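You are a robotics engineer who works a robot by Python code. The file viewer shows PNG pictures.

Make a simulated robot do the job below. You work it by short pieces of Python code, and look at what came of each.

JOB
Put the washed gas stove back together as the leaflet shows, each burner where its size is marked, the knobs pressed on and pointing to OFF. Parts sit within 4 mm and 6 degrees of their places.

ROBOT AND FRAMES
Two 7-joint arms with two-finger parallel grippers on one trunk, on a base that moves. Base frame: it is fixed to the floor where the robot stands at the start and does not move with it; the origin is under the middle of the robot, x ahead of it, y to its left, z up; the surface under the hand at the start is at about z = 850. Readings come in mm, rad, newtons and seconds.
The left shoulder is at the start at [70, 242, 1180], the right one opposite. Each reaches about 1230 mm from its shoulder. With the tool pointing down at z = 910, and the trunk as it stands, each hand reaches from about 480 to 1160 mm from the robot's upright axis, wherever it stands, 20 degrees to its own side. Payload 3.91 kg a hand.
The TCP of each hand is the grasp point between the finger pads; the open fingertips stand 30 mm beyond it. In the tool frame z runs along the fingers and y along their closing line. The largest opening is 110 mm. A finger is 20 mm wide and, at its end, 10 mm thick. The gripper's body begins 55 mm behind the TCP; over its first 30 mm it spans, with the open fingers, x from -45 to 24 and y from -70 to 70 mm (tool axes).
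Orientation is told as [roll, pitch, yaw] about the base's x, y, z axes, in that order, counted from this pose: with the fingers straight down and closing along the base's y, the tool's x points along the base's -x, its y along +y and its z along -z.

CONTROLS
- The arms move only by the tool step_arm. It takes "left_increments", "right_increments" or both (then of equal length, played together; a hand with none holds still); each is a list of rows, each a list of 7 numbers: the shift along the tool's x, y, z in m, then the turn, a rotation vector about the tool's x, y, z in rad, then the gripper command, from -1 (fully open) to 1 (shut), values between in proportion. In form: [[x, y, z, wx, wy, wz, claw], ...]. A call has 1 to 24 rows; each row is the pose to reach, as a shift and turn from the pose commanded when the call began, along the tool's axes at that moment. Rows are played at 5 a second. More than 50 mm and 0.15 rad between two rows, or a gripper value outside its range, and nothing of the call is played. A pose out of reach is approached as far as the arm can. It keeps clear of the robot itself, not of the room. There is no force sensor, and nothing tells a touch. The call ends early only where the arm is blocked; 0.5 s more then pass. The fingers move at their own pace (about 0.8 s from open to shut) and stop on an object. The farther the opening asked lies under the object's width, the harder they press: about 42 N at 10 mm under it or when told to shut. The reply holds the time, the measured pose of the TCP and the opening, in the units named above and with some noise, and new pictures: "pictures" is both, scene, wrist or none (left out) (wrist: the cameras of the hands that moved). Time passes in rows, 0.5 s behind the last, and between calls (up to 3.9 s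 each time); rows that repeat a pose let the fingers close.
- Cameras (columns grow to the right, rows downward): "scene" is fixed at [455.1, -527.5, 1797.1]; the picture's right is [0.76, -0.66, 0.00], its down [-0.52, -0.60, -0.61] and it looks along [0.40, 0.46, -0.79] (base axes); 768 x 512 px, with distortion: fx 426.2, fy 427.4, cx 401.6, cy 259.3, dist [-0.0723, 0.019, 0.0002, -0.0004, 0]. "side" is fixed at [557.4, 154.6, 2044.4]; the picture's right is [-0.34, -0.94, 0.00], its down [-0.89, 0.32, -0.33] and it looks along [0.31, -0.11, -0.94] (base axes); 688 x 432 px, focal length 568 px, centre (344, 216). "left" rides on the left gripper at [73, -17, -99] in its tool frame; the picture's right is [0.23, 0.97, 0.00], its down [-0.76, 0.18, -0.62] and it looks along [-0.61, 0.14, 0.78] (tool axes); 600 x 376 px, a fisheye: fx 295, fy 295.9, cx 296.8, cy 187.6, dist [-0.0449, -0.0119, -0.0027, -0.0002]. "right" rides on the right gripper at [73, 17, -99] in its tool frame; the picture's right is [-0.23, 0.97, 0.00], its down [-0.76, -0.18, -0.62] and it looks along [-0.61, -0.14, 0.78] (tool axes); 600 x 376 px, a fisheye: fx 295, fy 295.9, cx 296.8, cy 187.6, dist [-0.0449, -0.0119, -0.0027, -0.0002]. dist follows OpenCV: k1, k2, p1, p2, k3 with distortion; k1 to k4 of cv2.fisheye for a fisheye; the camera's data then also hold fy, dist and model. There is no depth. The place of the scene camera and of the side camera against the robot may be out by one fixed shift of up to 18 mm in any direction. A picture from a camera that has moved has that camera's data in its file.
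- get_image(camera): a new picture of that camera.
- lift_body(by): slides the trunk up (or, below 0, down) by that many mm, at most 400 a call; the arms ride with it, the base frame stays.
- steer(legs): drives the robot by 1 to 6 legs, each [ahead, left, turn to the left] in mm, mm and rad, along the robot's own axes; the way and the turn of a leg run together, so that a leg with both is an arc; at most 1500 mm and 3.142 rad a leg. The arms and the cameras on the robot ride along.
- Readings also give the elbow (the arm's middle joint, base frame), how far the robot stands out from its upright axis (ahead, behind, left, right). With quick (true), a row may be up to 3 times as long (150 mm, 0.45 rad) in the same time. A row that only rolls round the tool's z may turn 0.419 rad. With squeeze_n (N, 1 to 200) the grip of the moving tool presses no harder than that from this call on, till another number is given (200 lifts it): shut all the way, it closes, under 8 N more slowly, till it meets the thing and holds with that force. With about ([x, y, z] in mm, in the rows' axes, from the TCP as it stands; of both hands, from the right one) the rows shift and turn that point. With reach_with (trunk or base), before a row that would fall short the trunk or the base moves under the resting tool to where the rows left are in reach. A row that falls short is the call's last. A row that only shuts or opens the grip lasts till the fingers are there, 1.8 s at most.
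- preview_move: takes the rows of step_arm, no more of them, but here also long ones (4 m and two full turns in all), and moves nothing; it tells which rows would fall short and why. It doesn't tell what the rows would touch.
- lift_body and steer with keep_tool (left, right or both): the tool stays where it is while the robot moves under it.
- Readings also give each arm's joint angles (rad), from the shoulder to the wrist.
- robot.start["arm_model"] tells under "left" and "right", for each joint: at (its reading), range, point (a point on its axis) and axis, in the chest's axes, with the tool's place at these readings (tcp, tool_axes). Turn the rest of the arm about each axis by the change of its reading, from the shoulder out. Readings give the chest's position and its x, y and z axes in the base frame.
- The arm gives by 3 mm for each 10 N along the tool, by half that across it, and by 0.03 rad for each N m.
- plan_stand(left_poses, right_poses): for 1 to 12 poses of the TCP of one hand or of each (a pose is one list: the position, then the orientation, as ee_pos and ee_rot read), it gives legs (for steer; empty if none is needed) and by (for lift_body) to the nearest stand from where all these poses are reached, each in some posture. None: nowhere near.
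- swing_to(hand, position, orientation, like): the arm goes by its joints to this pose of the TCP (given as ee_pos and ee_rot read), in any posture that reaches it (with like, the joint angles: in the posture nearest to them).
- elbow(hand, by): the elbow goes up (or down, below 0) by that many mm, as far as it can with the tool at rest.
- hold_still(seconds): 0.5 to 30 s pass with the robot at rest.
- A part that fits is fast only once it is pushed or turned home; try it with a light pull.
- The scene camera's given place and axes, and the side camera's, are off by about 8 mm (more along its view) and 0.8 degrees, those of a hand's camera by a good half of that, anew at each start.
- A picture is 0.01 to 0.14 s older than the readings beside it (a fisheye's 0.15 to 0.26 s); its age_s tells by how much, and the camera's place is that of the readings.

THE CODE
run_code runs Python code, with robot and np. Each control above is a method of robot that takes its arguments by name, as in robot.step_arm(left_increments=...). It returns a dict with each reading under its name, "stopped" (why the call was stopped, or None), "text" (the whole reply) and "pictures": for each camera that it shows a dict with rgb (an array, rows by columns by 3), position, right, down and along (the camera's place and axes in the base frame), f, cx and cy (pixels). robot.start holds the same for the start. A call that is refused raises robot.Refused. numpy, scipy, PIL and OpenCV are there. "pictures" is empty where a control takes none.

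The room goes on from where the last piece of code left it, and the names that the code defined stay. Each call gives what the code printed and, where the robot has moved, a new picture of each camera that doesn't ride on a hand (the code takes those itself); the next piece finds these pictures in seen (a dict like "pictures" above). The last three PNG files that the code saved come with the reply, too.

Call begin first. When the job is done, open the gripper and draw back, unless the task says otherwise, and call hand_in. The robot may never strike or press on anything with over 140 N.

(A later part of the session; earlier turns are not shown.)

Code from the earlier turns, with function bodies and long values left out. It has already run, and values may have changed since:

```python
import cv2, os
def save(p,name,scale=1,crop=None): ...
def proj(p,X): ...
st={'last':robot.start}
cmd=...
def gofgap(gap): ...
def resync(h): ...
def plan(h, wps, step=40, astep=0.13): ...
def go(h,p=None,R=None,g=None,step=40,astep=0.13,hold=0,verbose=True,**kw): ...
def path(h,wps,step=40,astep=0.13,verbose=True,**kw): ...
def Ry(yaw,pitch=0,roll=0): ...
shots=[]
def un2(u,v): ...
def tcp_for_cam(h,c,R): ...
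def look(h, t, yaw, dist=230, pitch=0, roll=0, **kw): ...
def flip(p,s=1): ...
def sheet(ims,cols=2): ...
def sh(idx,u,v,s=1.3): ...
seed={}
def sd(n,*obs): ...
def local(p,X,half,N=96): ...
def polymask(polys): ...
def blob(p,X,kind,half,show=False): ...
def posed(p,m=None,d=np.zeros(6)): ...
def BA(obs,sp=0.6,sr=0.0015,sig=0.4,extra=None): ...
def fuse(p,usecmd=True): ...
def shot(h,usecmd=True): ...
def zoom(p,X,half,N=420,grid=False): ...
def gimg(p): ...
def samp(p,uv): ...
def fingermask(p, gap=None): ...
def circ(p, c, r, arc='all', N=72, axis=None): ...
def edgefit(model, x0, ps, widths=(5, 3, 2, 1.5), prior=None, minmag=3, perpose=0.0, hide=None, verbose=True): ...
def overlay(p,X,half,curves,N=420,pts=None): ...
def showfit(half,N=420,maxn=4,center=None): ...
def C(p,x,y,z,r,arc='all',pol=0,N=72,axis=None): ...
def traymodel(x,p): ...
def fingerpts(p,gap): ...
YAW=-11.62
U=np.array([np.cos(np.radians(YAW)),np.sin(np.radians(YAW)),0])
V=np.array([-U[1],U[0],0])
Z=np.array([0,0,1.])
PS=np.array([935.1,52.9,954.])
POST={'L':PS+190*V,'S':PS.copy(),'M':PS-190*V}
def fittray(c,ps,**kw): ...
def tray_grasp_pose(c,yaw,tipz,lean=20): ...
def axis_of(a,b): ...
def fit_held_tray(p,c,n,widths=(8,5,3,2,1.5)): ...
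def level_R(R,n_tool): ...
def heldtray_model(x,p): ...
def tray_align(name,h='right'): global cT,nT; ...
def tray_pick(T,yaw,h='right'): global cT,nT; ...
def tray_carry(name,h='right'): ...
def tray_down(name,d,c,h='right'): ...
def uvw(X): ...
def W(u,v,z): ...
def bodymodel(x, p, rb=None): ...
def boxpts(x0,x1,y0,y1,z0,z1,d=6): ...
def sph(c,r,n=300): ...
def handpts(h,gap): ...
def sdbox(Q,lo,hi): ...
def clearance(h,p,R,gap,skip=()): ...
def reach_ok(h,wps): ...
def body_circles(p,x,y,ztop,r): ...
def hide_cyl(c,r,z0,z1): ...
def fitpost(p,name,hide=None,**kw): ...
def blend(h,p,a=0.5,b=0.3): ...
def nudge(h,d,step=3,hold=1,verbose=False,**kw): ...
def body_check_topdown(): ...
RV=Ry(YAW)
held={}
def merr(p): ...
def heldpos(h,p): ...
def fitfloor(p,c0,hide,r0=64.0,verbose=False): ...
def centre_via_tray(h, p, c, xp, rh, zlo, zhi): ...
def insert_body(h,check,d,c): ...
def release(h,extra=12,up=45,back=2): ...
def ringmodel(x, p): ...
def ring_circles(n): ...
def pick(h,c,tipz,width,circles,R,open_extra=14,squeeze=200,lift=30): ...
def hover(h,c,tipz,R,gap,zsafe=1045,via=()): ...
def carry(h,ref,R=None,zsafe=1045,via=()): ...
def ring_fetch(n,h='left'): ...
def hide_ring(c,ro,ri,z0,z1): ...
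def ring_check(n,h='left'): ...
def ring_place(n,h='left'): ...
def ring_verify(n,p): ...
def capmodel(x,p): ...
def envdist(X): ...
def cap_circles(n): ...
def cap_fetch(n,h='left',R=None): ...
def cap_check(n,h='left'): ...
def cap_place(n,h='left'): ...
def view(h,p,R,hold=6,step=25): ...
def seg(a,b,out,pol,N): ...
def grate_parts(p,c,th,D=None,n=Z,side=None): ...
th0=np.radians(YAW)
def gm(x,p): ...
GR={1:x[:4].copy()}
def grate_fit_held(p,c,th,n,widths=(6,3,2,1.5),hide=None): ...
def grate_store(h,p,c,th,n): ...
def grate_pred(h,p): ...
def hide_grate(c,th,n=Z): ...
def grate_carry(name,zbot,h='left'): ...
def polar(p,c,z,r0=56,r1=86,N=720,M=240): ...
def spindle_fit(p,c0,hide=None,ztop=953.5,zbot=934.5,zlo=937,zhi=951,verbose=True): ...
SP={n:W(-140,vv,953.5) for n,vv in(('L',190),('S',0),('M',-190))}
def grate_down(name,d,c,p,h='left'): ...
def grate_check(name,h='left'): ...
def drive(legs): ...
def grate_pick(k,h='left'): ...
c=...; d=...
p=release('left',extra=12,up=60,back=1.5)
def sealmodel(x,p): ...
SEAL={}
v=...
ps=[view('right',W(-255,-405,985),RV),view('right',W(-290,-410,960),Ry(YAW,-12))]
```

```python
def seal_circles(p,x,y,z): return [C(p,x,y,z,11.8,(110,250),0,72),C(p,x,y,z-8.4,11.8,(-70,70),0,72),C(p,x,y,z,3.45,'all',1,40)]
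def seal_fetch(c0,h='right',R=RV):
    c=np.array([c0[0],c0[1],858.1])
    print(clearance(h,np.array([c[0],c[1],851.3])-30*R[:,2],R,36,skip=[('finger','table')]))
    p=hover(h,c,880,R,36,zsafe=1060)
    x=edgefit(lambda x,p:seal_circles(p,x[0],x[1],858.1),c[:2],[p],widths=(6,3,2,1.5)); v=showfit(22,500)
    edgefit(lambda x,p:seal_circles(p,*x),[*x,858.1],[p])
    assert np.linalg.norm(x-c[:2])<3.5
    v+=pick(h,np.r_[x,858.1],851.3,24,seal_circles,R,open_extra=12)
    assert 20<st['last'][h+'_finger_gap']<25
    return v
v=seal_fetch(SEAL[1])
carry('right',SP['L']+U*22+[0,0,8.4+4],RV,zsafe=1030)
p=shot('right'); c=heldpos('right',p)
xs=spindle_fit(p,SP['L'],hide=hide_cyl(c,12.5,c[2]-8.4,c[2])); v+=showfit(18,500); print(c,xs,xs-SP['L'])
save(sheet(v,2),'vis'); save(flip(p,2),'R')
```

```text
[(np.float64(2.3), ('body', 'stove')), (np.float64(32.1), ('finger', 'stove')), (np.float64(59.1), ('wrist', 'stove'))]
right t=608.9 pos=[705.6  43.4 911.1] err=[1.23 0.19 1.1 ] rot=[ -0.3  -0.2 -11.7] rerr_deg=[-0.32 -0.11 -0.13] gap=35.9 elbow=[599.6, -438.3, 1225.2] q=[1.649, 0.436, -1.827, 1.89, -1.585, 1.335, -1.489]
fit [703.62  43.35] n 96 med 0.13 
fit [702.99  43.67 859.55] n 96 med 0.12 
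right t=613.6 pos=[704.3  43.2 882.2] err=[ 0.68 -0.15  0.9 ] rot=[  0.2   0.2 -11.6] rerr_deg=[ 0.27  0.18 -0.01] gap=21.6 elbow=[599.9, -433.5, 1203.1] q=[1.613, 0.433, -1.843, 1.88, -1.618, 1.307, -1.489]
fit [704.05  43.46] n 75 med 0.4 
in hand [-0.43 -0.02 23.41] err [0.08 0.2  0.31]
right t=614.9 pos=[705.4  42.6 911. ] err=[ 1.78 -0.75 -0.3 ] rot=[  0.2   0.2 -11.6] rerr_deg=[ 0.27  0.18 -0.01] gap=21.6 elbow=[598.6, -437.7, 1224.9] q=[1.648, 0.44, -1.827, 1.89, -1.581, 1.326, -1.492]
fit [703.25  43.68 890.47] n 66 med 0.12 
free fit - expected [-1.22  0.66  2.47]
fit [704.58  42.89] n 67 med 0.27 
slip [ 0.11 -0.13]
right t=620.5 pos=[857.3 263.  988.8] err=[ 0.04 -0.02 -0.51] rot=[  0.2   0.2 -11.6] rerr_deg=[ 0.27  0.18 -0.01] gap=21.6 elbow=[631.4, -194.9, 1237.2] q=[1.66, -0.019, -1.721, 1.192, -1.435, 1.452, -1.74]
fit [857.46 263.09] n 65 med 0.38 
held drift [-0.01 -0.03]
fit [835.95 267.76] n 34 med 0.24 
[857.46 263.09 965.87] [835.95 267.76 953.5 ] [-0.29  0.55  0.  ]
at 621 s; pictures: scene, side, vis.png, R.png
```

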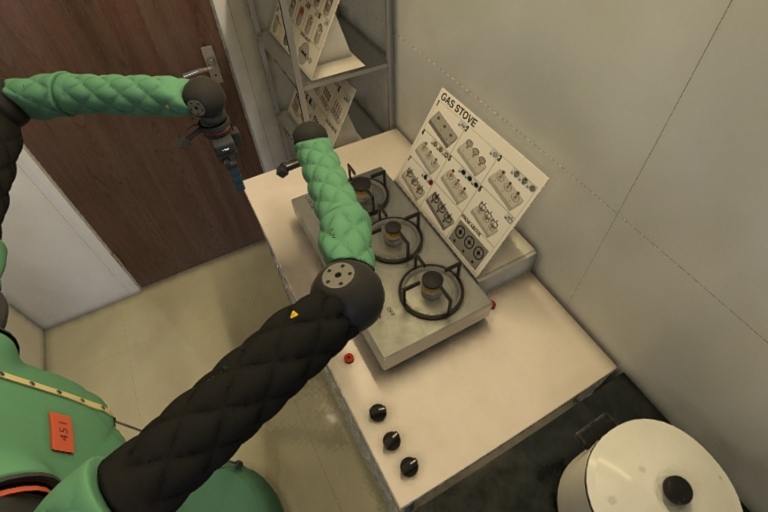

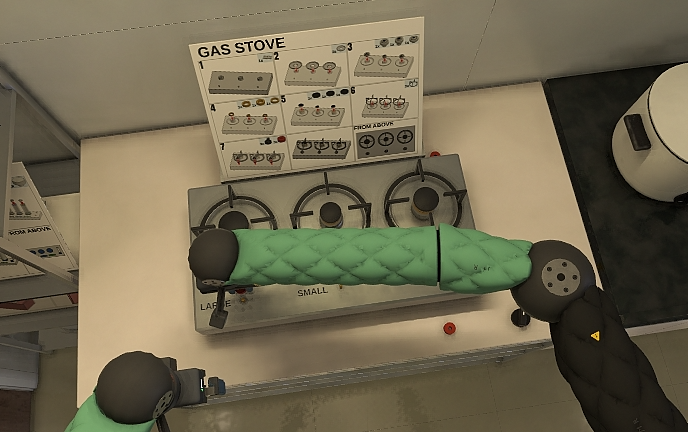

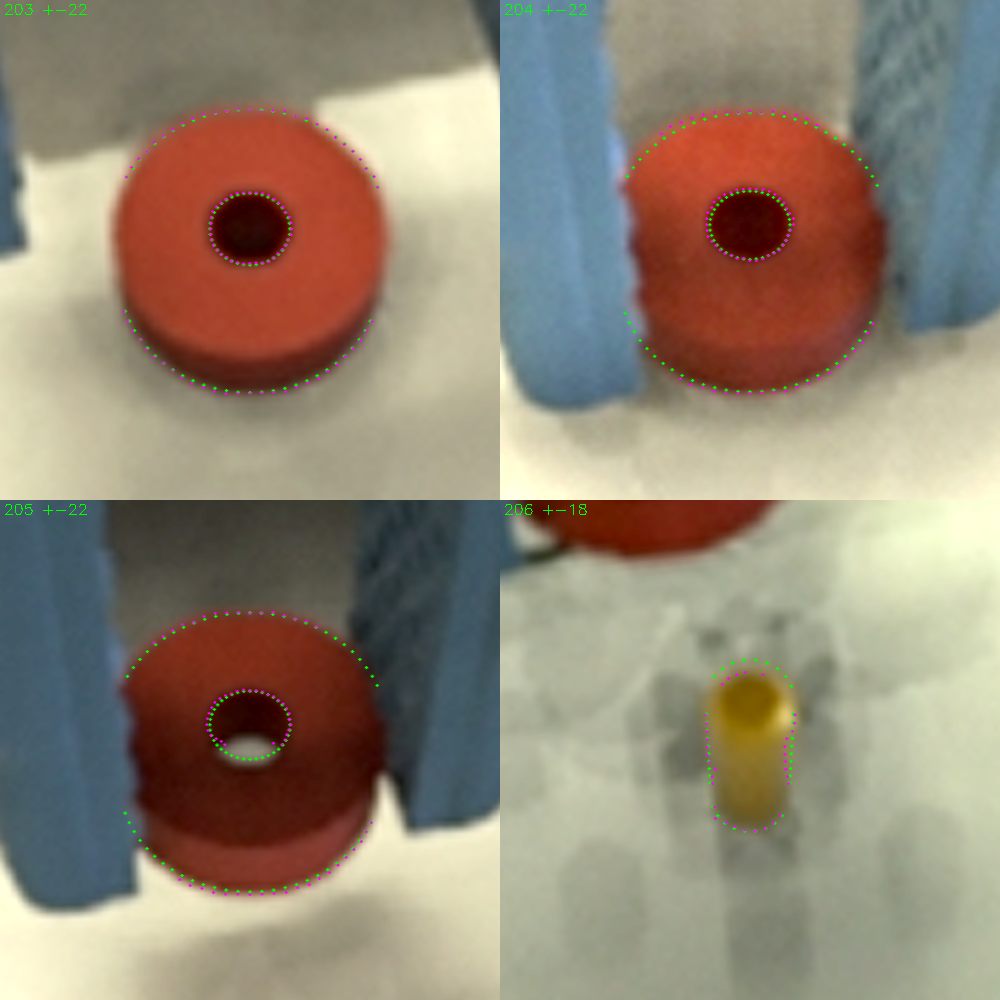

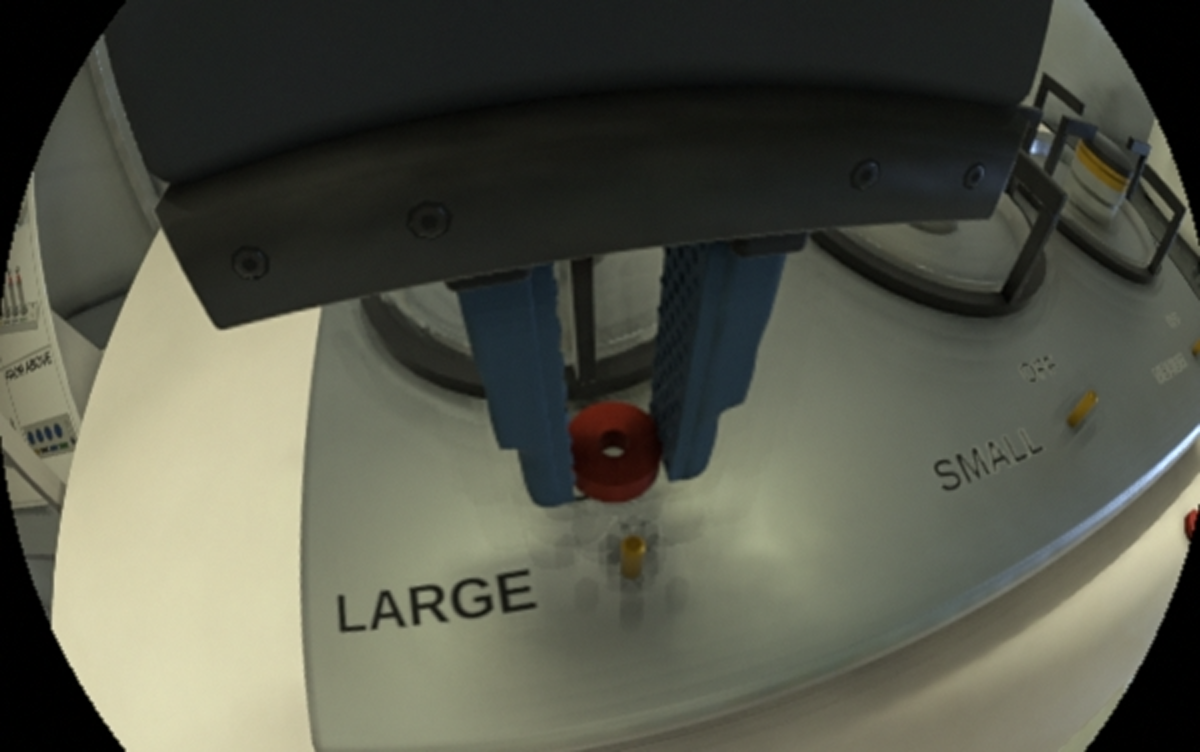

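```python
def ortho(p,u0,u1,v0,v1,z=934.3,res=0.25):
    uu=np.arange(u1,u0,-res); vv=np.arange(v1,v0,-res); Vv,Uu=np.meshgrid(vv,uu)
    X=np.array([PS[0],PS[1],z])+Uu[...,None]*U+Vv[...,None]*V
    uv=proj(p,X.reshape(-1,3)).astype(np.float32).reshape(*Uu.shape,2)
    return cv2.remap(p['rgb'],uv[...,0],uv[...,1],cv2.INTER_CUBIC)
def hp(im):
    g=np.log(im.astype(np.float32).mean(2)+8); return cv2.GaussianBlur(g,(0,0),1.5)-cv2.GaussianBlur(g,(0,0),10)
def textshift(pref,p,n):
    v0={'L':190,'S':0,'M':-190}[n]; box=(-151,-129,v0+24,v0+62); m=6
    T=hp(ortho(pref,box[0]-m,box[1]+m,box[2]-m,box[3]+m))[4*m:-4*m,4*m:-4*m]; I=hp(ortho(p,box[0]-m,box[1]+m,box[2]-m,box[3]+m))
    r=cv2.matchTemplate(I,T,cv2.TM_CCOEFF_NORMED); j,i=np.unravel_index(r.argmax(),r.shape)
    sub=lambda a,b,c:0.5*(a-c)/(a-2*b+c)
    dj=j+sub(r[j-1,i],r[j,i],r[j+1,i])-4*m; di=i+sub(r[j,i-1],r[j,i],r[j,i+1])-4*m
    return -dj*0.25*U-di*0.25*V,r.max()
def spindle_fit(p,c0,hide=None,zlo=937,zhi=951,verbose=True,base=934.3):
    def mdl(x,p):
        c=np.array([x[0],x[1],0]); d=p['position']-c; d[2]=0; d/=np.linalg.norm(d); l=np.cross(Z,d)
        out=[seg(c+l*s*3+Z*zlo,c+l*s*3+Z*zhi,l*s,0,10) for s in(-1,1)]+[C(p,x[0],x[1],952.8,2.7,(110,250),0,24)]
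        if base: out.append(C(p,x[0],x[1],base,3,(-70,70),0,24))
        return out
    return np.r_[edgefit(mdl,c0[:2],[p],hide=hide,widths=(4,2,1.5),verbose=verbose),953.8]
def make_check(h,n,pref,xs):
    def check():
        p=shot(h); t,R=p['tcp']; c=t+R@held[h]['c']; s,q=textshift(pref,p,n)
        d=xs+s-c; d[2]=0; print('ref z',round(c[2],1),'d(U,V)',np.array([d@U,d@V]),'match',round(float(q),2),'err',merr(p)); return d,c,p
    return check
def servo(h,check,tol=0.45,n=6,gain=0.55):
    for i in range(n):
        d,c,p=check()
        if np.linalg.norm(d)<tol: break
        nudge(h,d*(gain if np.linalg.norm(d)<3 else 1),hold=5)
    else: d,c,p=check()
    return d,c,p
xs=spindle_fit(p,SP['L'],hide=hide_cyl(c,12.5,c[2]-8.4,c[2])); v=showfit(18,500)
blend('right',p,0.7,0.3)
check=make_check('right','L',p,xs)
nudge('right',np.r_[xs[:2]-c[:2],0],step=5,hold=5)
d,c,p=servo('right',check); v.append(zoom(p,c-[0,0,15],24,500)); e0=merr(p)
nudge('right',d*0.5+[0,0,953.8+8.4-4-c[2]],step=1,hold=2)
d,c,p=check(); print('err change',merr(p)-e0); heldpos('right',p); v.append(zoom(p,c-[0,0,10],24,500))
save(sheet(v,3),'vis')
```

```text
fit [835.7  267.95] n 38 med 0.28 
ref z 966.2 d(U,V) [-0.43 -0.24] match 0.98 err [-0.03 -0.6   0.47]
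ref z 966.2 d(U,V) [-0.45  0.08] match 0.99 err [ 0.23 -0.46  0.56]
ref z 966.2 d(U,V) [-0.44  0.09] match 0.99 err [ 0.47 -0.56  0.56]
ref z 966.2 d(U,V) [-0.45  0.1 ] match 0.98 err [ 0.69 -0.66  0.56]
ref z 966.2 d(U,V) [-0.46  0.1 ] match 0.99 err [ 0.93 -0.76  0.52]
ref z 966.1 d(U,V) [ 0.29 -0.03] match 0.98 err [ 0.34 -1.25  0.39]
ref z 959.1 d(U,V) [-0.58 -0.05] match 0.98 err [ 1.4  -0.72  1.78]
err change [1.06 0.53 1.38]
fit [835.62 267.93] n 75 med 0.28 
held drift [0.05 0.16]
at 631 s; pictures: scene, side, vis.png
```

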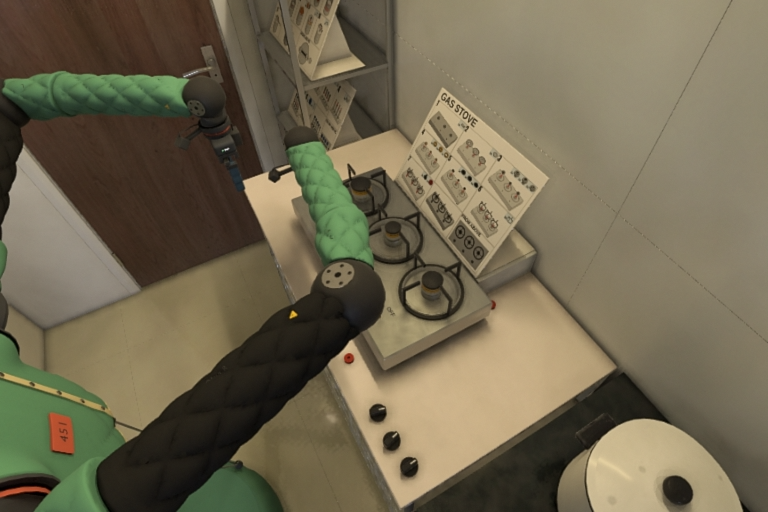

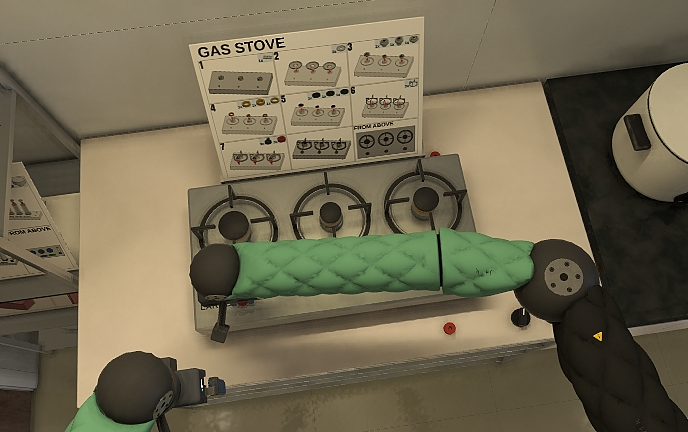

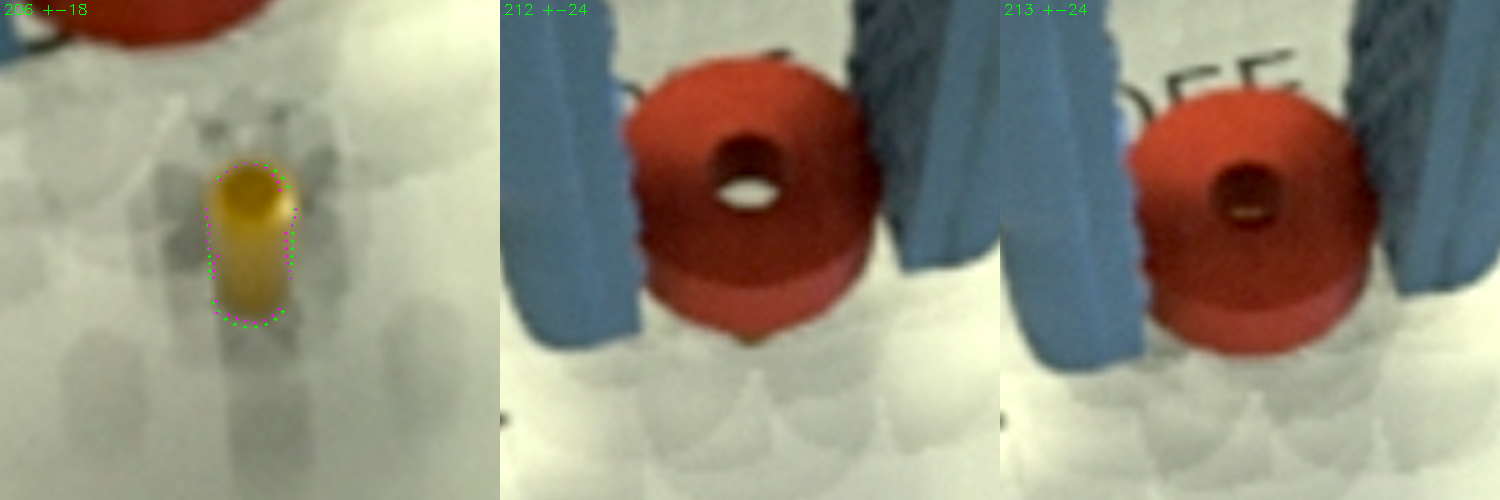

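```python
nudge('right',[0,0,-5],step=1.2,hold=2)
d,c,p=check(); print('err change',merr(p)-e0); v=[zoom(p,c-[0,0,8],24,500)]
if (merr(p)-e0)[2]<2.8:
    nudge('right',[0,0,941.3-c[2]],step=1.5,hold=2)
    d,c,p=check(); print('err change',merr(p)-e0); v.append(zoom(p,c-[0,0,4],24,500))
save(sheet(v,2),'vis')
```

```text
ref z 954.5 d(U,V) [-0.29  0.23] match 0.98 err [ 0.72 -0.36  2.27]
err change [0.38 0.89 1.88]
ref z 941.4 d(U,V) [-0.76 -0.05] match 0.98 err [ 1.63 -0.02  2.37]
err change [1.29 1.22 1.98]
at 635 s; pictures: scene, side, vis.png
```

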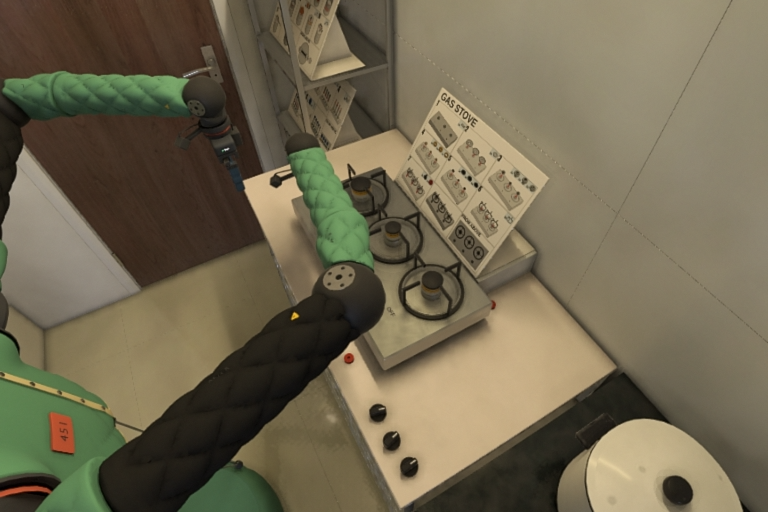

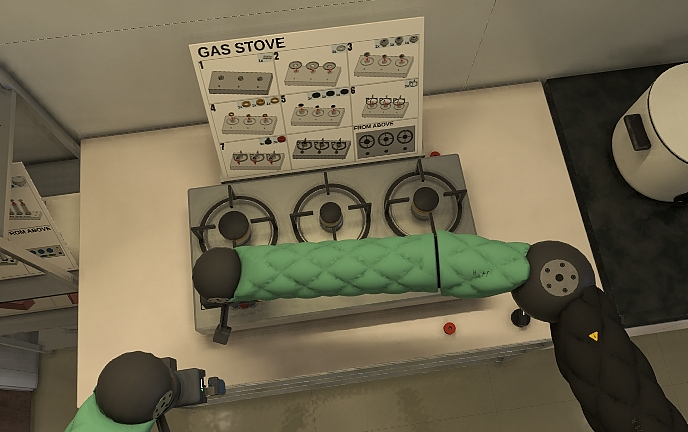

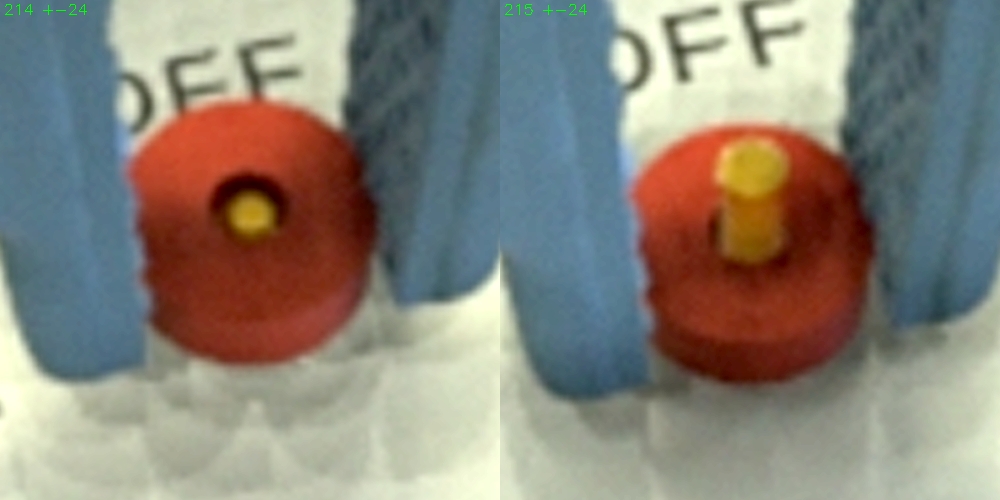

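```python
nudge('right',[0,0,-1],step=1)
p=release('right',extra=12,up=40,back=1.5)
x=edgefit(lambda x,p:seal_circles(p,*x)[:2],[*SP['L'][:2],942.5],[p]); v=[zoom(p,SP['L']-[0,0,10],24,500)]
def spindle_approach(n,h='right',R=RV,hgt=8.4,rad=12.5,ahead=22,base=934.3,zlo=937):
    carry(h,SP[n]+U*ahead+[0,0,hgt+4],R,zsafe=1030)
    p=shot(h); t,Rr=p['tcp']; c=t+Rr@held[h]['c']
    xs=spindle_fit(p,SP[n],hide=hide_cyl(c,rad,c[2]-hgt,c[2]),base=base,zlo=zlo); v=showfit(18,500); print('spindle off',xs-SP[n])
    assert np.linalg.norm(xs-SP[n])<3
    blend(h,p,0.7,0.3); check=make_check(h,n,p,xs)
    nudge(h,np.r_[xs[:2]-c[:2],0],step=5,hold=5)
    d,c,p=servo(h,check,tol=0.55,gain=0.7)
    return check,d,c,p,v
def seal_down(check,d,c,p,h='right'):
    e0=merr(p); nudge(h,d*0.3+[0,0,953.8+8.4-6-c[2]],step=1,hold=2)
    d,c,p=check(); print('err change',merr(p)-e0); heldpos(h,p); v=[zoom(p,c-[0,0,8],24,500)]
    if (merr(p)-e0)[2]>3.2: print('CAUGHT'); return False,v
    nudge(h,[0,0,941-c[2]],step=1.5,hold=2)
    d,c,p=check(); print('err change',merr(p)-e0); v.append(zoom(p,c-[0,0,4],24,500)); return True,v
v+=seal_fetch(SEAL[2])[2:]
check,d,c,p,v2=spindle_approach('S'); v+=v2
ok,v2=seal_down(check,d,c,p); save(sheet(v+v2,3),'vis')
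```

```text
fit [834.69 268.02 944.44] n 56 med 0.11 
[(np.float64(13.9), ('body', 'stove')), (np.float64(46.7), ('finger', 'stove')), (np.float64(65.8), ('wrist', 'stove'))]
right t=645.0 pos=[ 658.9 -106.4  909.7] err=[ 0.03 -0.98 -0.3 ] rot=[  0.2  -0.1 -11.7] rerr_deg=[ 0.16 -0.09 -0.07] gap=36.1 elbow=[518.7, -576.4, 1218.6] q=[1.658, 0.737, -1.848, 2.11, -1.637, 1.346, -1.564]
fit [ 658.86 -106.01] n 96 med 0.13 
fit [ 658.46 -105.82  858.98] n 96 med 0.13 
right t=648.9 pos=[ 660.2 -103.6  881.5] err=[1.34 2.41 0.2 ] rot=[ -0.1   0.2 -11.6] rerr_deg=[-0.07  0.25 -0.01] gap=22.9 elbow=[517.6, -572.0, 1203.2] q=[1.62, 0.726, -1.864, 2.096, -1.677, 1.326, -1.559]
fit [ 659.38 -104.89] n 79 med 0.22 
in hand [-0.68  0.06 23.29] err [-0.15  1.84  0.14]
right t=650.2 pos=[ 659.6 -105.1  911. ] err=[ 0.74  0.91 -0.3 ] rot=[ -0.1   0.1 -11.6] rerr_deg=[-0.09  0.14 -0.01] gap=22.9 elbow=[518.9, -575.9, 1216.6] q=[1.662, 0.735, -1.85, 2.108, -1.63, 1.349, -1.566]
fit [ 658.01 -105.03  889.83] n 66 med 0.13 
free fit - expected [-1.32  0.6   2.27]
fit [ 659.33 -105.71] n 67 med 0.28 
slip [-0.   -0.07]
right t=655.8 pos=[818.   76.5 989.2] err=[-0.85 -0.32  0.01] rot=[ -0.1   0.2 -11.6] rerr_deg=[-0.07  0.25 -0.01] gap=22.9 elbow=[615.7, -381.8, 1250.7] q=[1.693, 0.332, -1.745, 1.59, -1.463, 1.433, -1.696]
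fit [797.46  80.46] n 38 med 0.28 
spindle off [-0.51 -0.64  0.3 ]
ref z 965.3 d(U,V) [-0.76 -0.01] match 0.99 err [ 0.52  1.04 -0.69]
ref z 965.9 d(U,V) [0.23 0.11] match 0.99 err [0.1  0.98 0.21]
ref z 955.8 d(U,V) [-0.69  0.13] match 0.98 err [ 0.77  0.33 -0.4 ]
err change [ 0.67 -0.64 -0.61]
fit [797.44  80.78] n 64 med 0.34 
held drift [-0.06 -0.01]
ref z 941.9 d(U,V) [-0.65  0.28] match 0.97 err [0.24 1.23 0.87]
err change [0.14 0.25 0.67]
at 664 s; pictures: scene, side, vis.png
```

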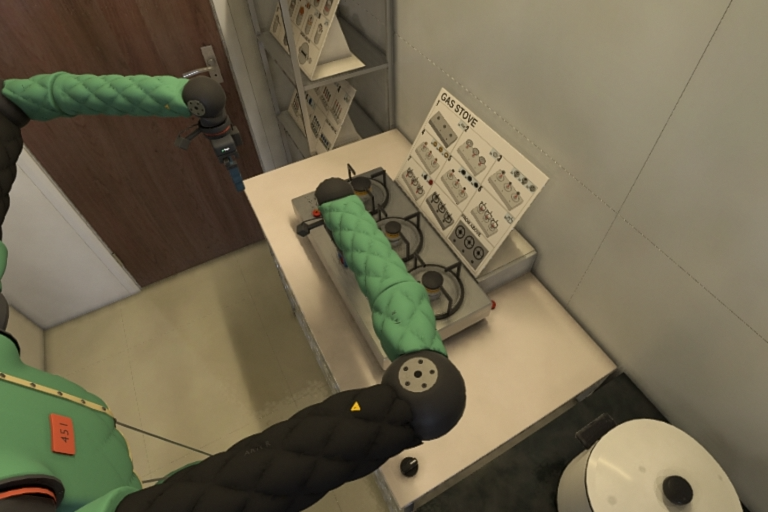

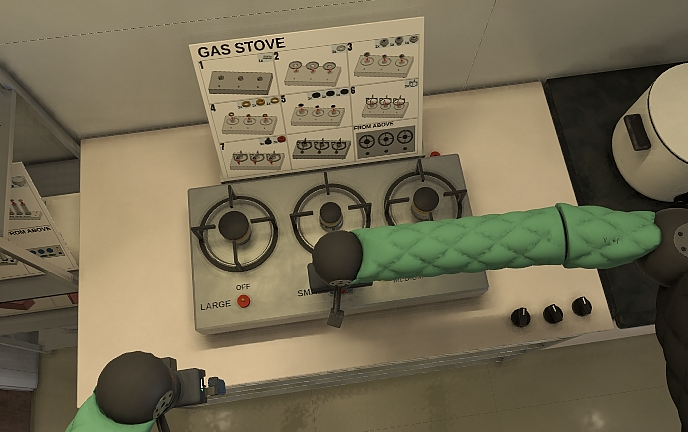

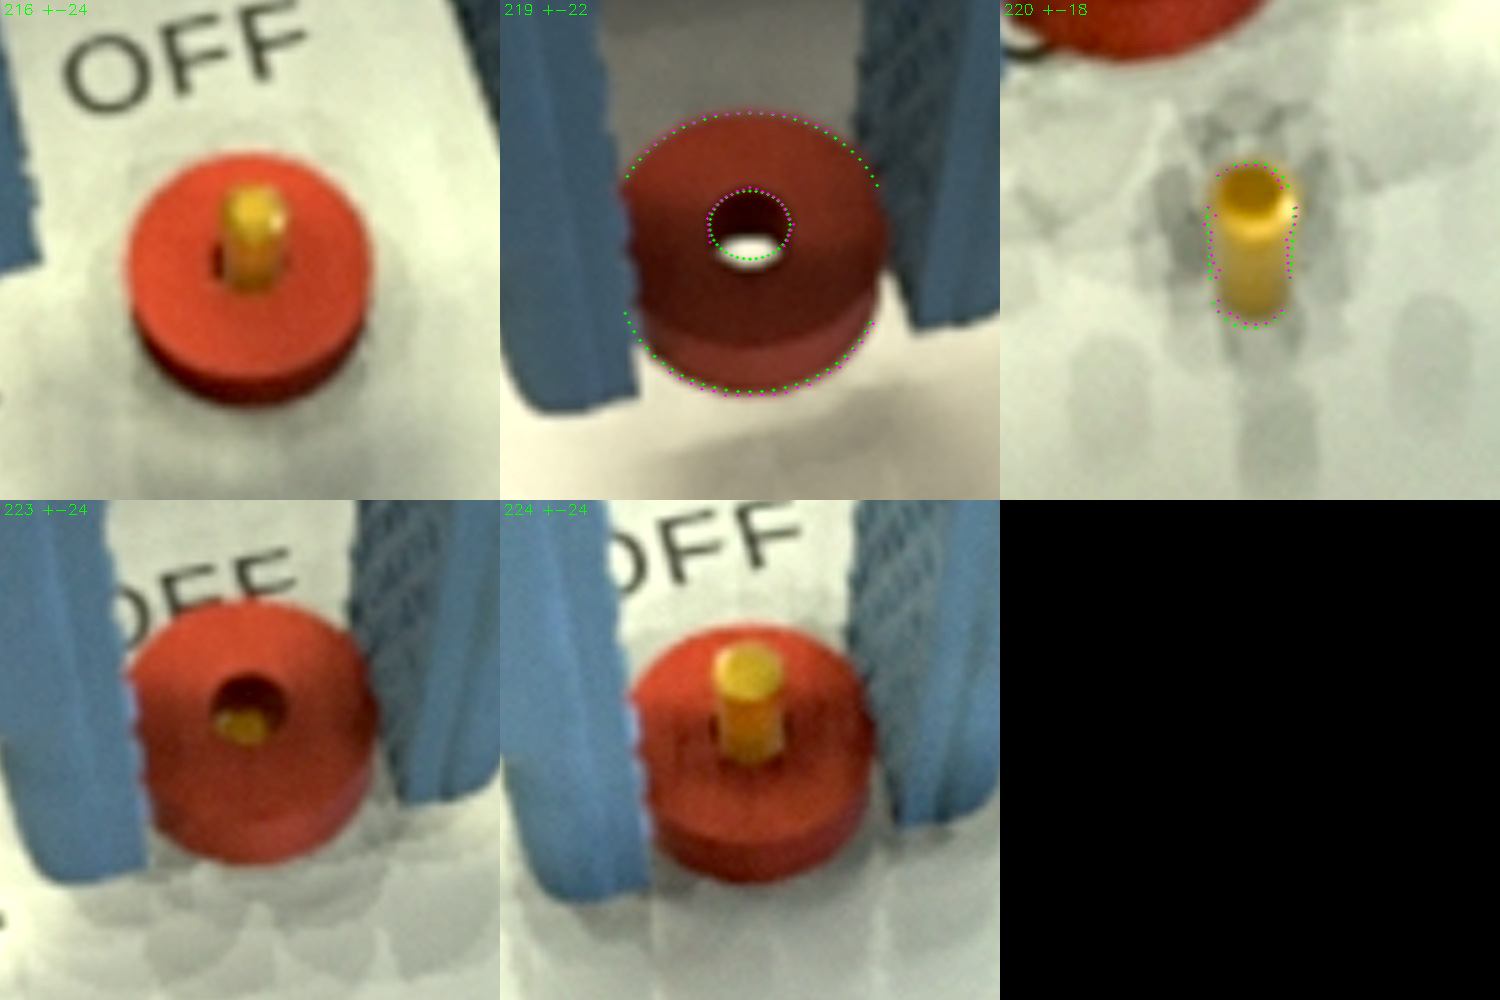

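```python
nudge('right',[0,0,-0.8],step=1)
p=release('right',extra=12,up=40,back=1.0)
go('right',W(-140,0,1070),RV,verbose=False); go('right',W(-60,-330,1070),RV,verbose=False)
ps=[view('right',W(160,-330,1040),RV),view('right',W(190,-340,1000),Ry(YAW+20))]
SEAL[3]=edgefit(lambda x,p:seal_circles(p,*x),[*seed['red3'][:2],858],ps+[shots[76],shots[22],shots[81]],perpose=0.6,widths=(6,3,2,1.5)); print(uvw(SEAL[3])); v=showfit(30,400,2)
for n,ob in {'box front top':[(78,)]}.items(): pass
save(sheet([flip(p,1.3) for p in ps]),'sheet')
_env2=envdist
def envdist(X):
    o=_env2(X); d=X-PS; Q=np.c_[d@U,d@V,X[:,2]]
    rr=np.hypot(Q[:,0],Q[:,1]+190)-80; dz=Q[:,2]-1003
    o['grate']=np.where((rr>0)&(dz>0),np.hypot(rr,dz),np.maximum(rr,dz)); return o
def seal_pose(c,R,low=850.8,shift=0):
    # tip centre so that the lowest tip corner is at height low; the pad centre line passes the ring's axis at z=855 (+ shift along tool x)
    tz=low+10*abs(R[2,0]); s=(855-tz)/R[2,2]
    tip=np.array([c[0],c[1],855.])-R[:,2]*s; xh=R[:,0].copy(); xh[2]=0; xh/=np.linalg.norm(xh)
    return tip+xh*shift-30*R[:,2]
res=[]
for dy in range(-290,30,10):
    for pt in range(-35,36,5):
        R=Ry(YAW+dy,pt); c_=clearance('right',seal_pose(SEAL[3],R),R,33,skip=[('finger','table')]); res.append((float(c_[0][0]),dy,pt,c_[0][1],float(c_[1][0]),c_[1][1]))
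for r_ in sorted(res,reverse=True)[:14]: print(r_)
```

```text
226 [-0.6   1.39  0.81] [557.4, -515.6, 1250.7] [1.712, 0.595, -1.744, 1.112, -1.428, 1.529, -2.431]
227 [ 0.25  0.45 -0.13] [570.9, -495.5, 1227.5] [1.655, 0.553, -1.731, 0.988, -1.449, 1.503, -2.859]
fit [1027.7  -228.3   858.11] n 425 med 0.12 dp [[0.1, 0.7, 0.1], [0.1, -0.3, -0.1], [0.4, -0.9, -0.0], [-0.4, 1.3, 0.3], [-0.3, -0.8, -0.2]]
[ 147.35 -256.78  858.11]
(12.3, -50, 35, ('finger', 'box'), 12.5, ('finger', 'stove'))
(10.6, -60, 35, ('finger', 'stove'), 15.4, ('finger', 'box'))
(10.6, -240, -35, ('finger', 'stove'), 15.4, ('finger', 'box'))
(9.4, -240, -30, ('finger', 'stove'), 11.2, ('body', 'leaf'))
(7.8, -70, 35, ('finger', 'stove'), 13.2, ('body', 'stove'))
(7.8, -250, -35, ('finger', 'stove'), 11.8, ('body', 'stove'))
(7.7, -230, -35, ('body', 'leaf'), 12.3, ('finger', 'box'))
(6.9, -250, -30, ('finger', 'stove'), 8.7, ('body', 'stove'))
(6.6, -70, 30, ('cam', 'leaf'), 6.9, ('finger', 'stove'))
(6.2, -250, -25, ('finger', 'stove'), 6.5, ('body', 'stove'))
(5.8, -40, 35, ('body', 'box'), 6.2, ('wrist', 'wall'))
(5.3, -80, 35, ('finger', 'stove'), 7.4, ('body', 'stove'))
(5.3, -260, -35, ('finger', 'stove'), 7.7, ('body', 'stove'))
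(4.6, -80, 30, ('finger', 'stove'), 4.7, ('body', 'stove'))
at 677 s; pictures: scene, side, sheet.png
```

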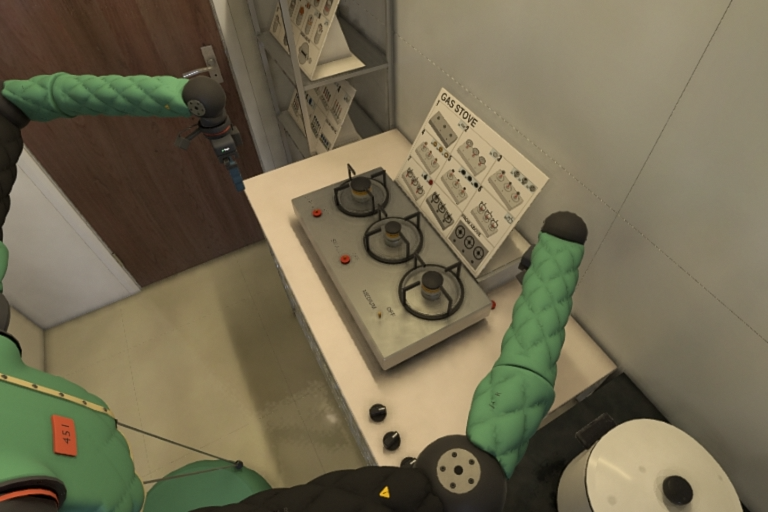

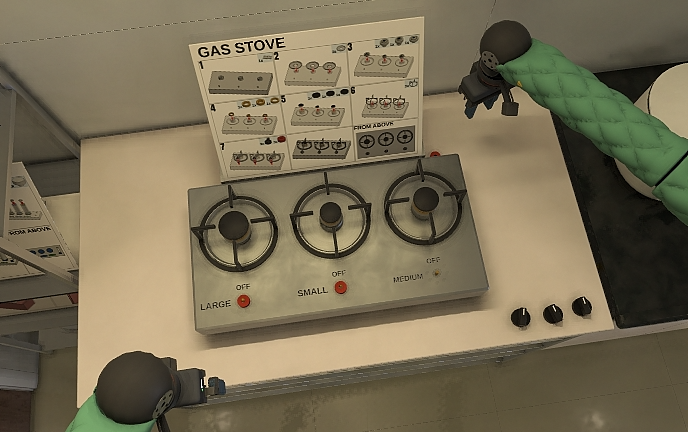

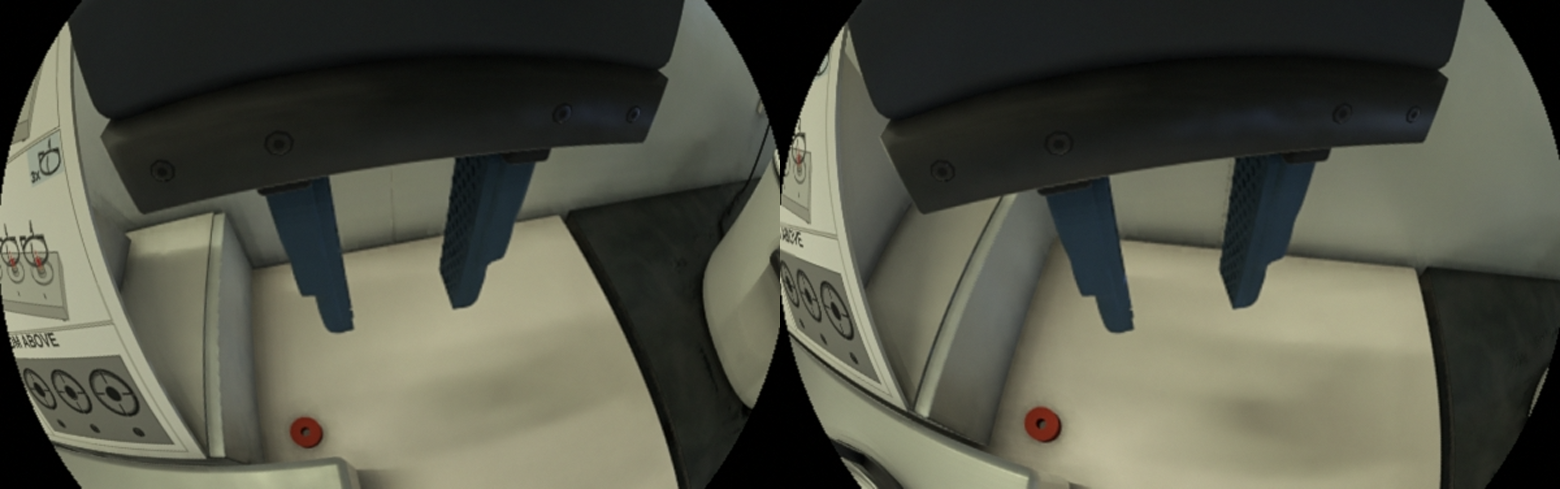

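```python
def seal_pose(c,R,low=850.7,s=3.0):
    # lowest tip corner at height low, s mm to the lean side of the ring's axis
    sg=-np.sign(R[2,0]); corner=np.array([sg*10,0,30.])
    lean=-R[:,2].copy(); lean[2]=0; lean/=np.linalg.norm(lean)
    return np.array([c[0],c[1],low])+lean*s-R@corner
res=[]
for dy in list(range(-75,-40,3))+list(range(-255,-225,3)):
    for pt in (28,31,34,37,40):
        pt=pt if dy>-100 else -pt
        R=Ry(YAW+dy,pt); c_=clearance('right',seal_pose(SEAL[3],R),R,32,skip=[('finger','table')]); res.append((float(c_[0][0]),dy,pt,c_[0][1],float(c_[1][0]),c_[1][1],float(c_[2][0]),c_[2][1]))
for r_ in sorted(res,reverse=True)[:10]: print(r_)
```

```text
(9.1, -54, 40, ('finger', 'stove'), 9.5, ('finger', 'box'), 20.0, ('body', 'box'))
(9.1, -234, -40, ('finger', 'stove'), 9.5, ('finger', 'box'), 14.2, ('body', 'leaf'))
(8.8, -51, 40, ('finger', 'box'), 9.4, ('finger', 'stove'), 16.3, ('body', 'box'))
(8.8, -57, 40, ('finger', 'stove'), 10.3, ('finger', 'box'), 22.5, ('cam', 'leaf'))
(8.8, -231, -40, ('finger', 'box'), 9.4, ('finger', 'stove'), 10.8, ('body', 'leaf'))
(8.8, -237, -40, ('finger', 'stove'), 10.3, ('finger', 'box'), 17.7, ('body', 'leaf'))
(8.7, -54, 37, ('finger', 'stove'), 9.0, ('finger', 'box'), 14.0, ('cam', 'leaf'))
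(8.7, -60, 40, ('finger', 'stove'), 11.1, ('finger', 'box'), 22.0, ('body', 'stove'))
(8.7, -234, -37, ('finger', 'stove'), 9.0, ('finger', 'box'), 9.9, ('body', 'leaf'))
(8.7, -240, -40, ('finger', 'stove'), 11.1, ('finger', 'box'), 16.9, ('body', 'stove'))
at 677 s; pictures: none, as the robot has not moved
```

```python
R3=Ry(YAW-57,39); p3=seal_pose(SEAL[3],R3); back=-V*0.62+Z*0.77+U*0.15; back/=np.linalg.norm(back)
for s in(0,10,20,30,50,80,120): print(s,clearance('right',p3+back*s,R3,32,skip=[('finger','table')]))
pre=p3+back*110
mid=dict(p=W(130,-380,1020),R=Ry(YAW-20,12))
wps=[dict(p=W(120,-370,1030),R=RV,step=20,g=gofgap(32)),mid,dict(p=pre,R=R3,step=15,astep=0.09)]
seq=plan('right',wps); print(min([clearance('right',a,b,32)[0] for a,b,g in seq]))
print(reach_ok('right',wps+[dict(p=p3,R=R3)]))
```

```text
0 [(np.float64(8.7), ('finger', 'stove')), (np.float64(10.1), ('finger', 'box')), (np.float64(20.1), ('cam', 'leaf'))]
10 [(np.float64(10.2), ('finger', 'stove')), (np.float64(16.3), ('finger', 'box')), (np.float64(26.3), ('cam', 'leaf'))]
20 [(np.float64(11.7), ('finger', 'stove')), (np.float64(22.5), ('finger', 'box')), (np.float64(28.2), ('wrist', 'wall'))]
30 [(np.float64(13.2), ('finger', 'stove')), (np.float64(26.7), ('wrist', 'wall')), (np.float64(28.7), ('finger', 'box'))]
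50 [(np.float64(16.3), ('finger', 'stove')), (np.float64(23.7), ('wrist', 'wall')), (np.float64(26.1), ('body', 'wall'))]
80 [(np.float64(19.2), ('wrist', 'wall')), (np.float64(21.6), ('body', 'wall')), (np.float64(28.8), ('finger', 'stove'))]
120 [(np.float64(13.2), ('wrist', 'wall')), (np.float64(15.6), ('body', 'wall')), (np.float64(56.5), ('finger', 'stove'))]
(np.float64(14.7), ('wrist', 'wall'))
True
at 677 s; pictures: scene, side
```

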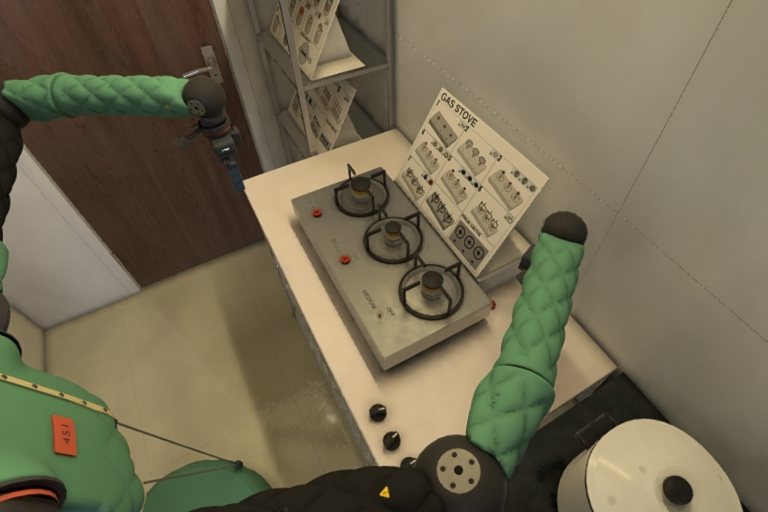

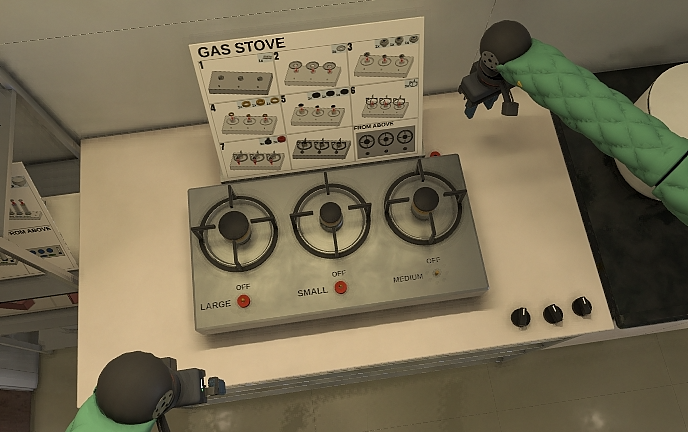

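```python
back=-V*0.62+Z*0.77+U*0.06; back/=np.linalg.norm(back); pre=p3+back*110
wps=[dict(p=W(120,-370,1030),R=RV,step=20,g=gofgap(32)),mid,dict(p=pre,R=R3,step=15,astep=0.09,hold=3)]
path('right',wps); p=shot('right'); blend('right',p,0.7,0.5)
go('right',p3+back*25,R3,step=8,hold=6)
p=shot('right'); blend('right',p,0.7,0.5)
def seal_top(p,x,y,z): return [C(p,x,y,z,11.85,'all',0,72),C(p,x,y,z,3.5,'all',0,40)]
x=edgefit(lambda x,p:seal_top(p,x[0],x[1],858.1)[:1],SEAL[3][:2],[p],widths=(6,3,2,1.5)); v=showfit(30,600)
save(sheet(v,1),'vis'); save(flip(p,2),'R')
```

```text
right t=680.8 pos=[1026.1 -311.2  964.6] err=[ 0.59 -0.97 -1.23] rot=[  0.2  39.3 -68.7] rerr_deg=[ 0.33 -0.01 -0.19] gap=31.3 elbow=[563.3, -504.3, 1157.9] q=[1.494, 0.579, -1.555, 0.813, -0.925, 1.595, -1.721]
right t=684.3 pos=[1032.1 -257.8  899.2] err=[ 0.92 -0.73 -0.54] rot=[  0.3  39.1 -68.5] rerr_deg=[ 0.21 -0.16 -0.09] gap=31.3 elbow=[581.9, -473.4, 1125.4] q=[1.433, 0.511, -1.574, 0.791, -0.925, 1.511, -1.731]
fit [1027.74 -227.62] n 47 med 0.12
at 684 s; pictures: scene, side, vis.png, R.png
```

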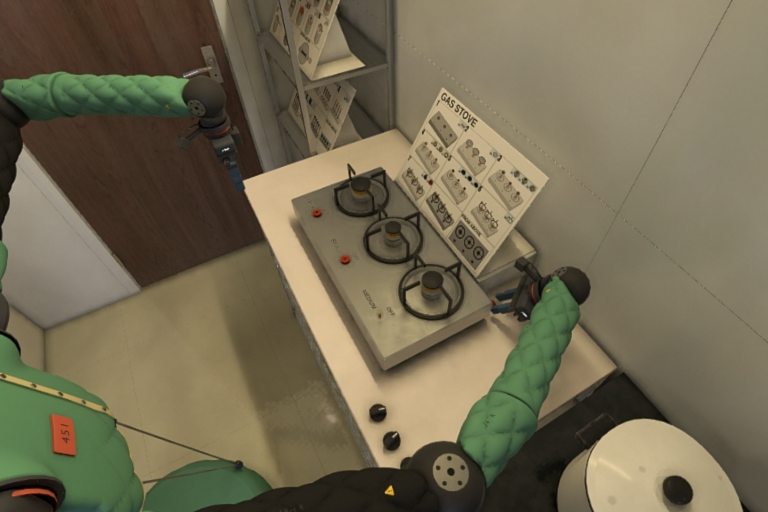

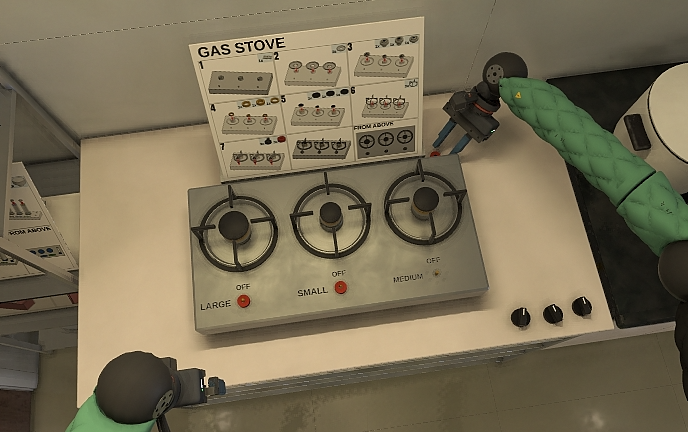

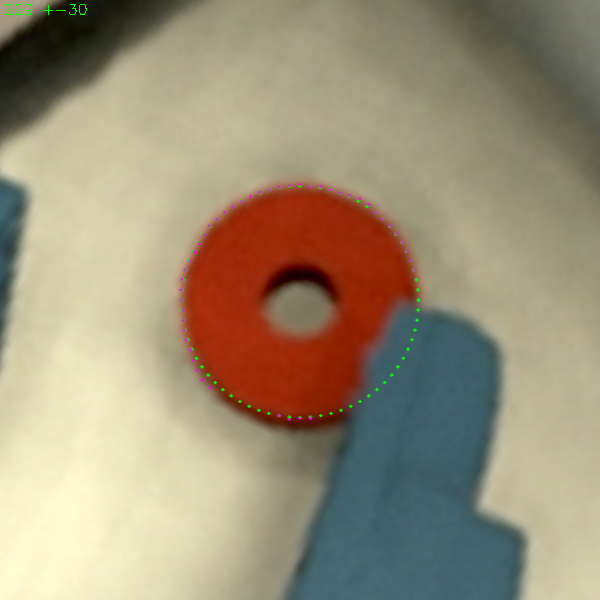

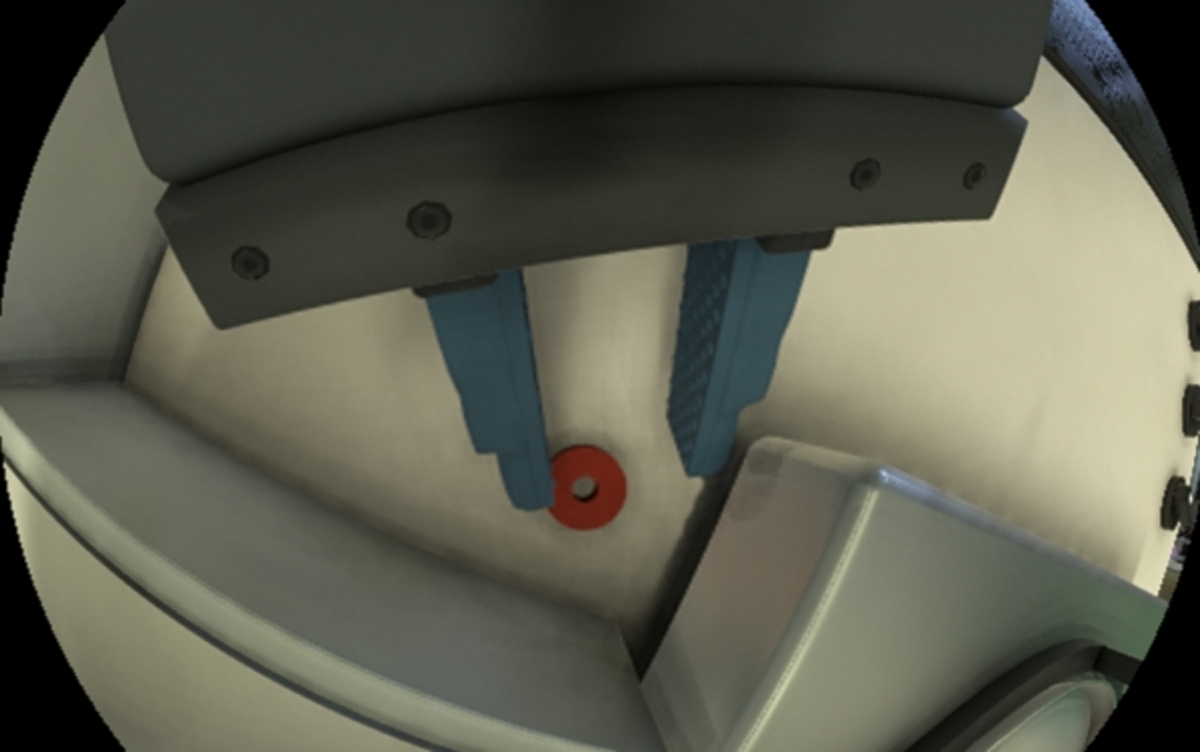

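```python
p3=seal_pose(x,R3)
path('right',[dict(p=p3+[0,0,12],step=5,hold=3)])
p=shot('right'); x=edgefit(lambda x,p:seal_top(p,x[0],x[1],858.1)[:1],x,[p],widths=(4,2,1.5)); t,R=p['tcp']; print('lateral',(R.T@(np.r_[x,855]-t)))
p3=seal_pose(x,R3)+(cmd['right']['p']-t)*[1,1,0]
path('right',[dict(p=p3,step=3,hold=2),dict(g=gofgap(27),hold=1),dict(g=1,hold=3)])
p1=shot('right'); v=[zoom(p1,np.r_[x,858],30,500)]; x1=edgefit(lambda x,p:seal_top(p,x[0],x[1],858.1),x,[p1],widths=(4,2,1.5)); t,R=p1['tcp']; cH=R.T@(np.r_[x1,858.1]-t); print(cH,merr(p1))
nudge('right',[0,0,5],step=2.5,hold=2,verbose=True)
p2=shot('right'); t,R=p2['tcp']; c=t+R@cH; x2=edgefit(lambda x,p:seal_top(p,x[0],x[1],c[2]),c[:2],[p2],widths=(4,2,1.5)); print(x2-c[:2]); v.append(zoom(p2,c,30,500))
save(sheet(v,2),'vis')
```

```text
right t=685.8 pos=[1031.7 -241.4  893. ] err=[-1.19 -0.64  0.69] rot=[  0.3  39.1 -68.5] rerr_deg=[ 0.09 -0.11 -0.04] gap=31.3 elbow=[580.7, -464.4, 1118.7] q=[1.426, 0.496, -1.573, 0.789, -0.93, 1.497, -1.721]
fit [1027.62 -227.8 ] n 72 med 0.13 
lateral [-13.     0.26  38.04]
right t=688.9 pos=[1033.5 -240.7  880.3] err=[ 0.21  0.1  -0.01] rot=[  0.1  39.2 -68.8] rerr_deg=[ 0.15  0.05 -0.17] gap=22.6 elbow=[585.1, -457.3, 1115.7] q=[1.414, 0.485, -1.573, 0.768, -0.932, 1.496, -1.737]
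fit [1028.01 -225.77] n 72 med 0.32 
[-2.19  0.22 27.08] [0.13 0.89 0.26]
right t=689.8 pos=[1032.7 -239.8  886. ] err=[-0.59  1.    0.69] rot=[ -0.1  39.1 -68.8] rerr_deg=[-0.01  0.14 -0.06] gap=22.6 elbow=[581.5, -460.2, 1118.1] q=[1.419, 0.49, -1.571, 0.778, -0.934, 1.497, -1.728]
fit [1027.1  -226.22] n 74 med 0.32 
[-0.05 -0.  ]
at 690 s; pictures: scene, side, vis.png
```

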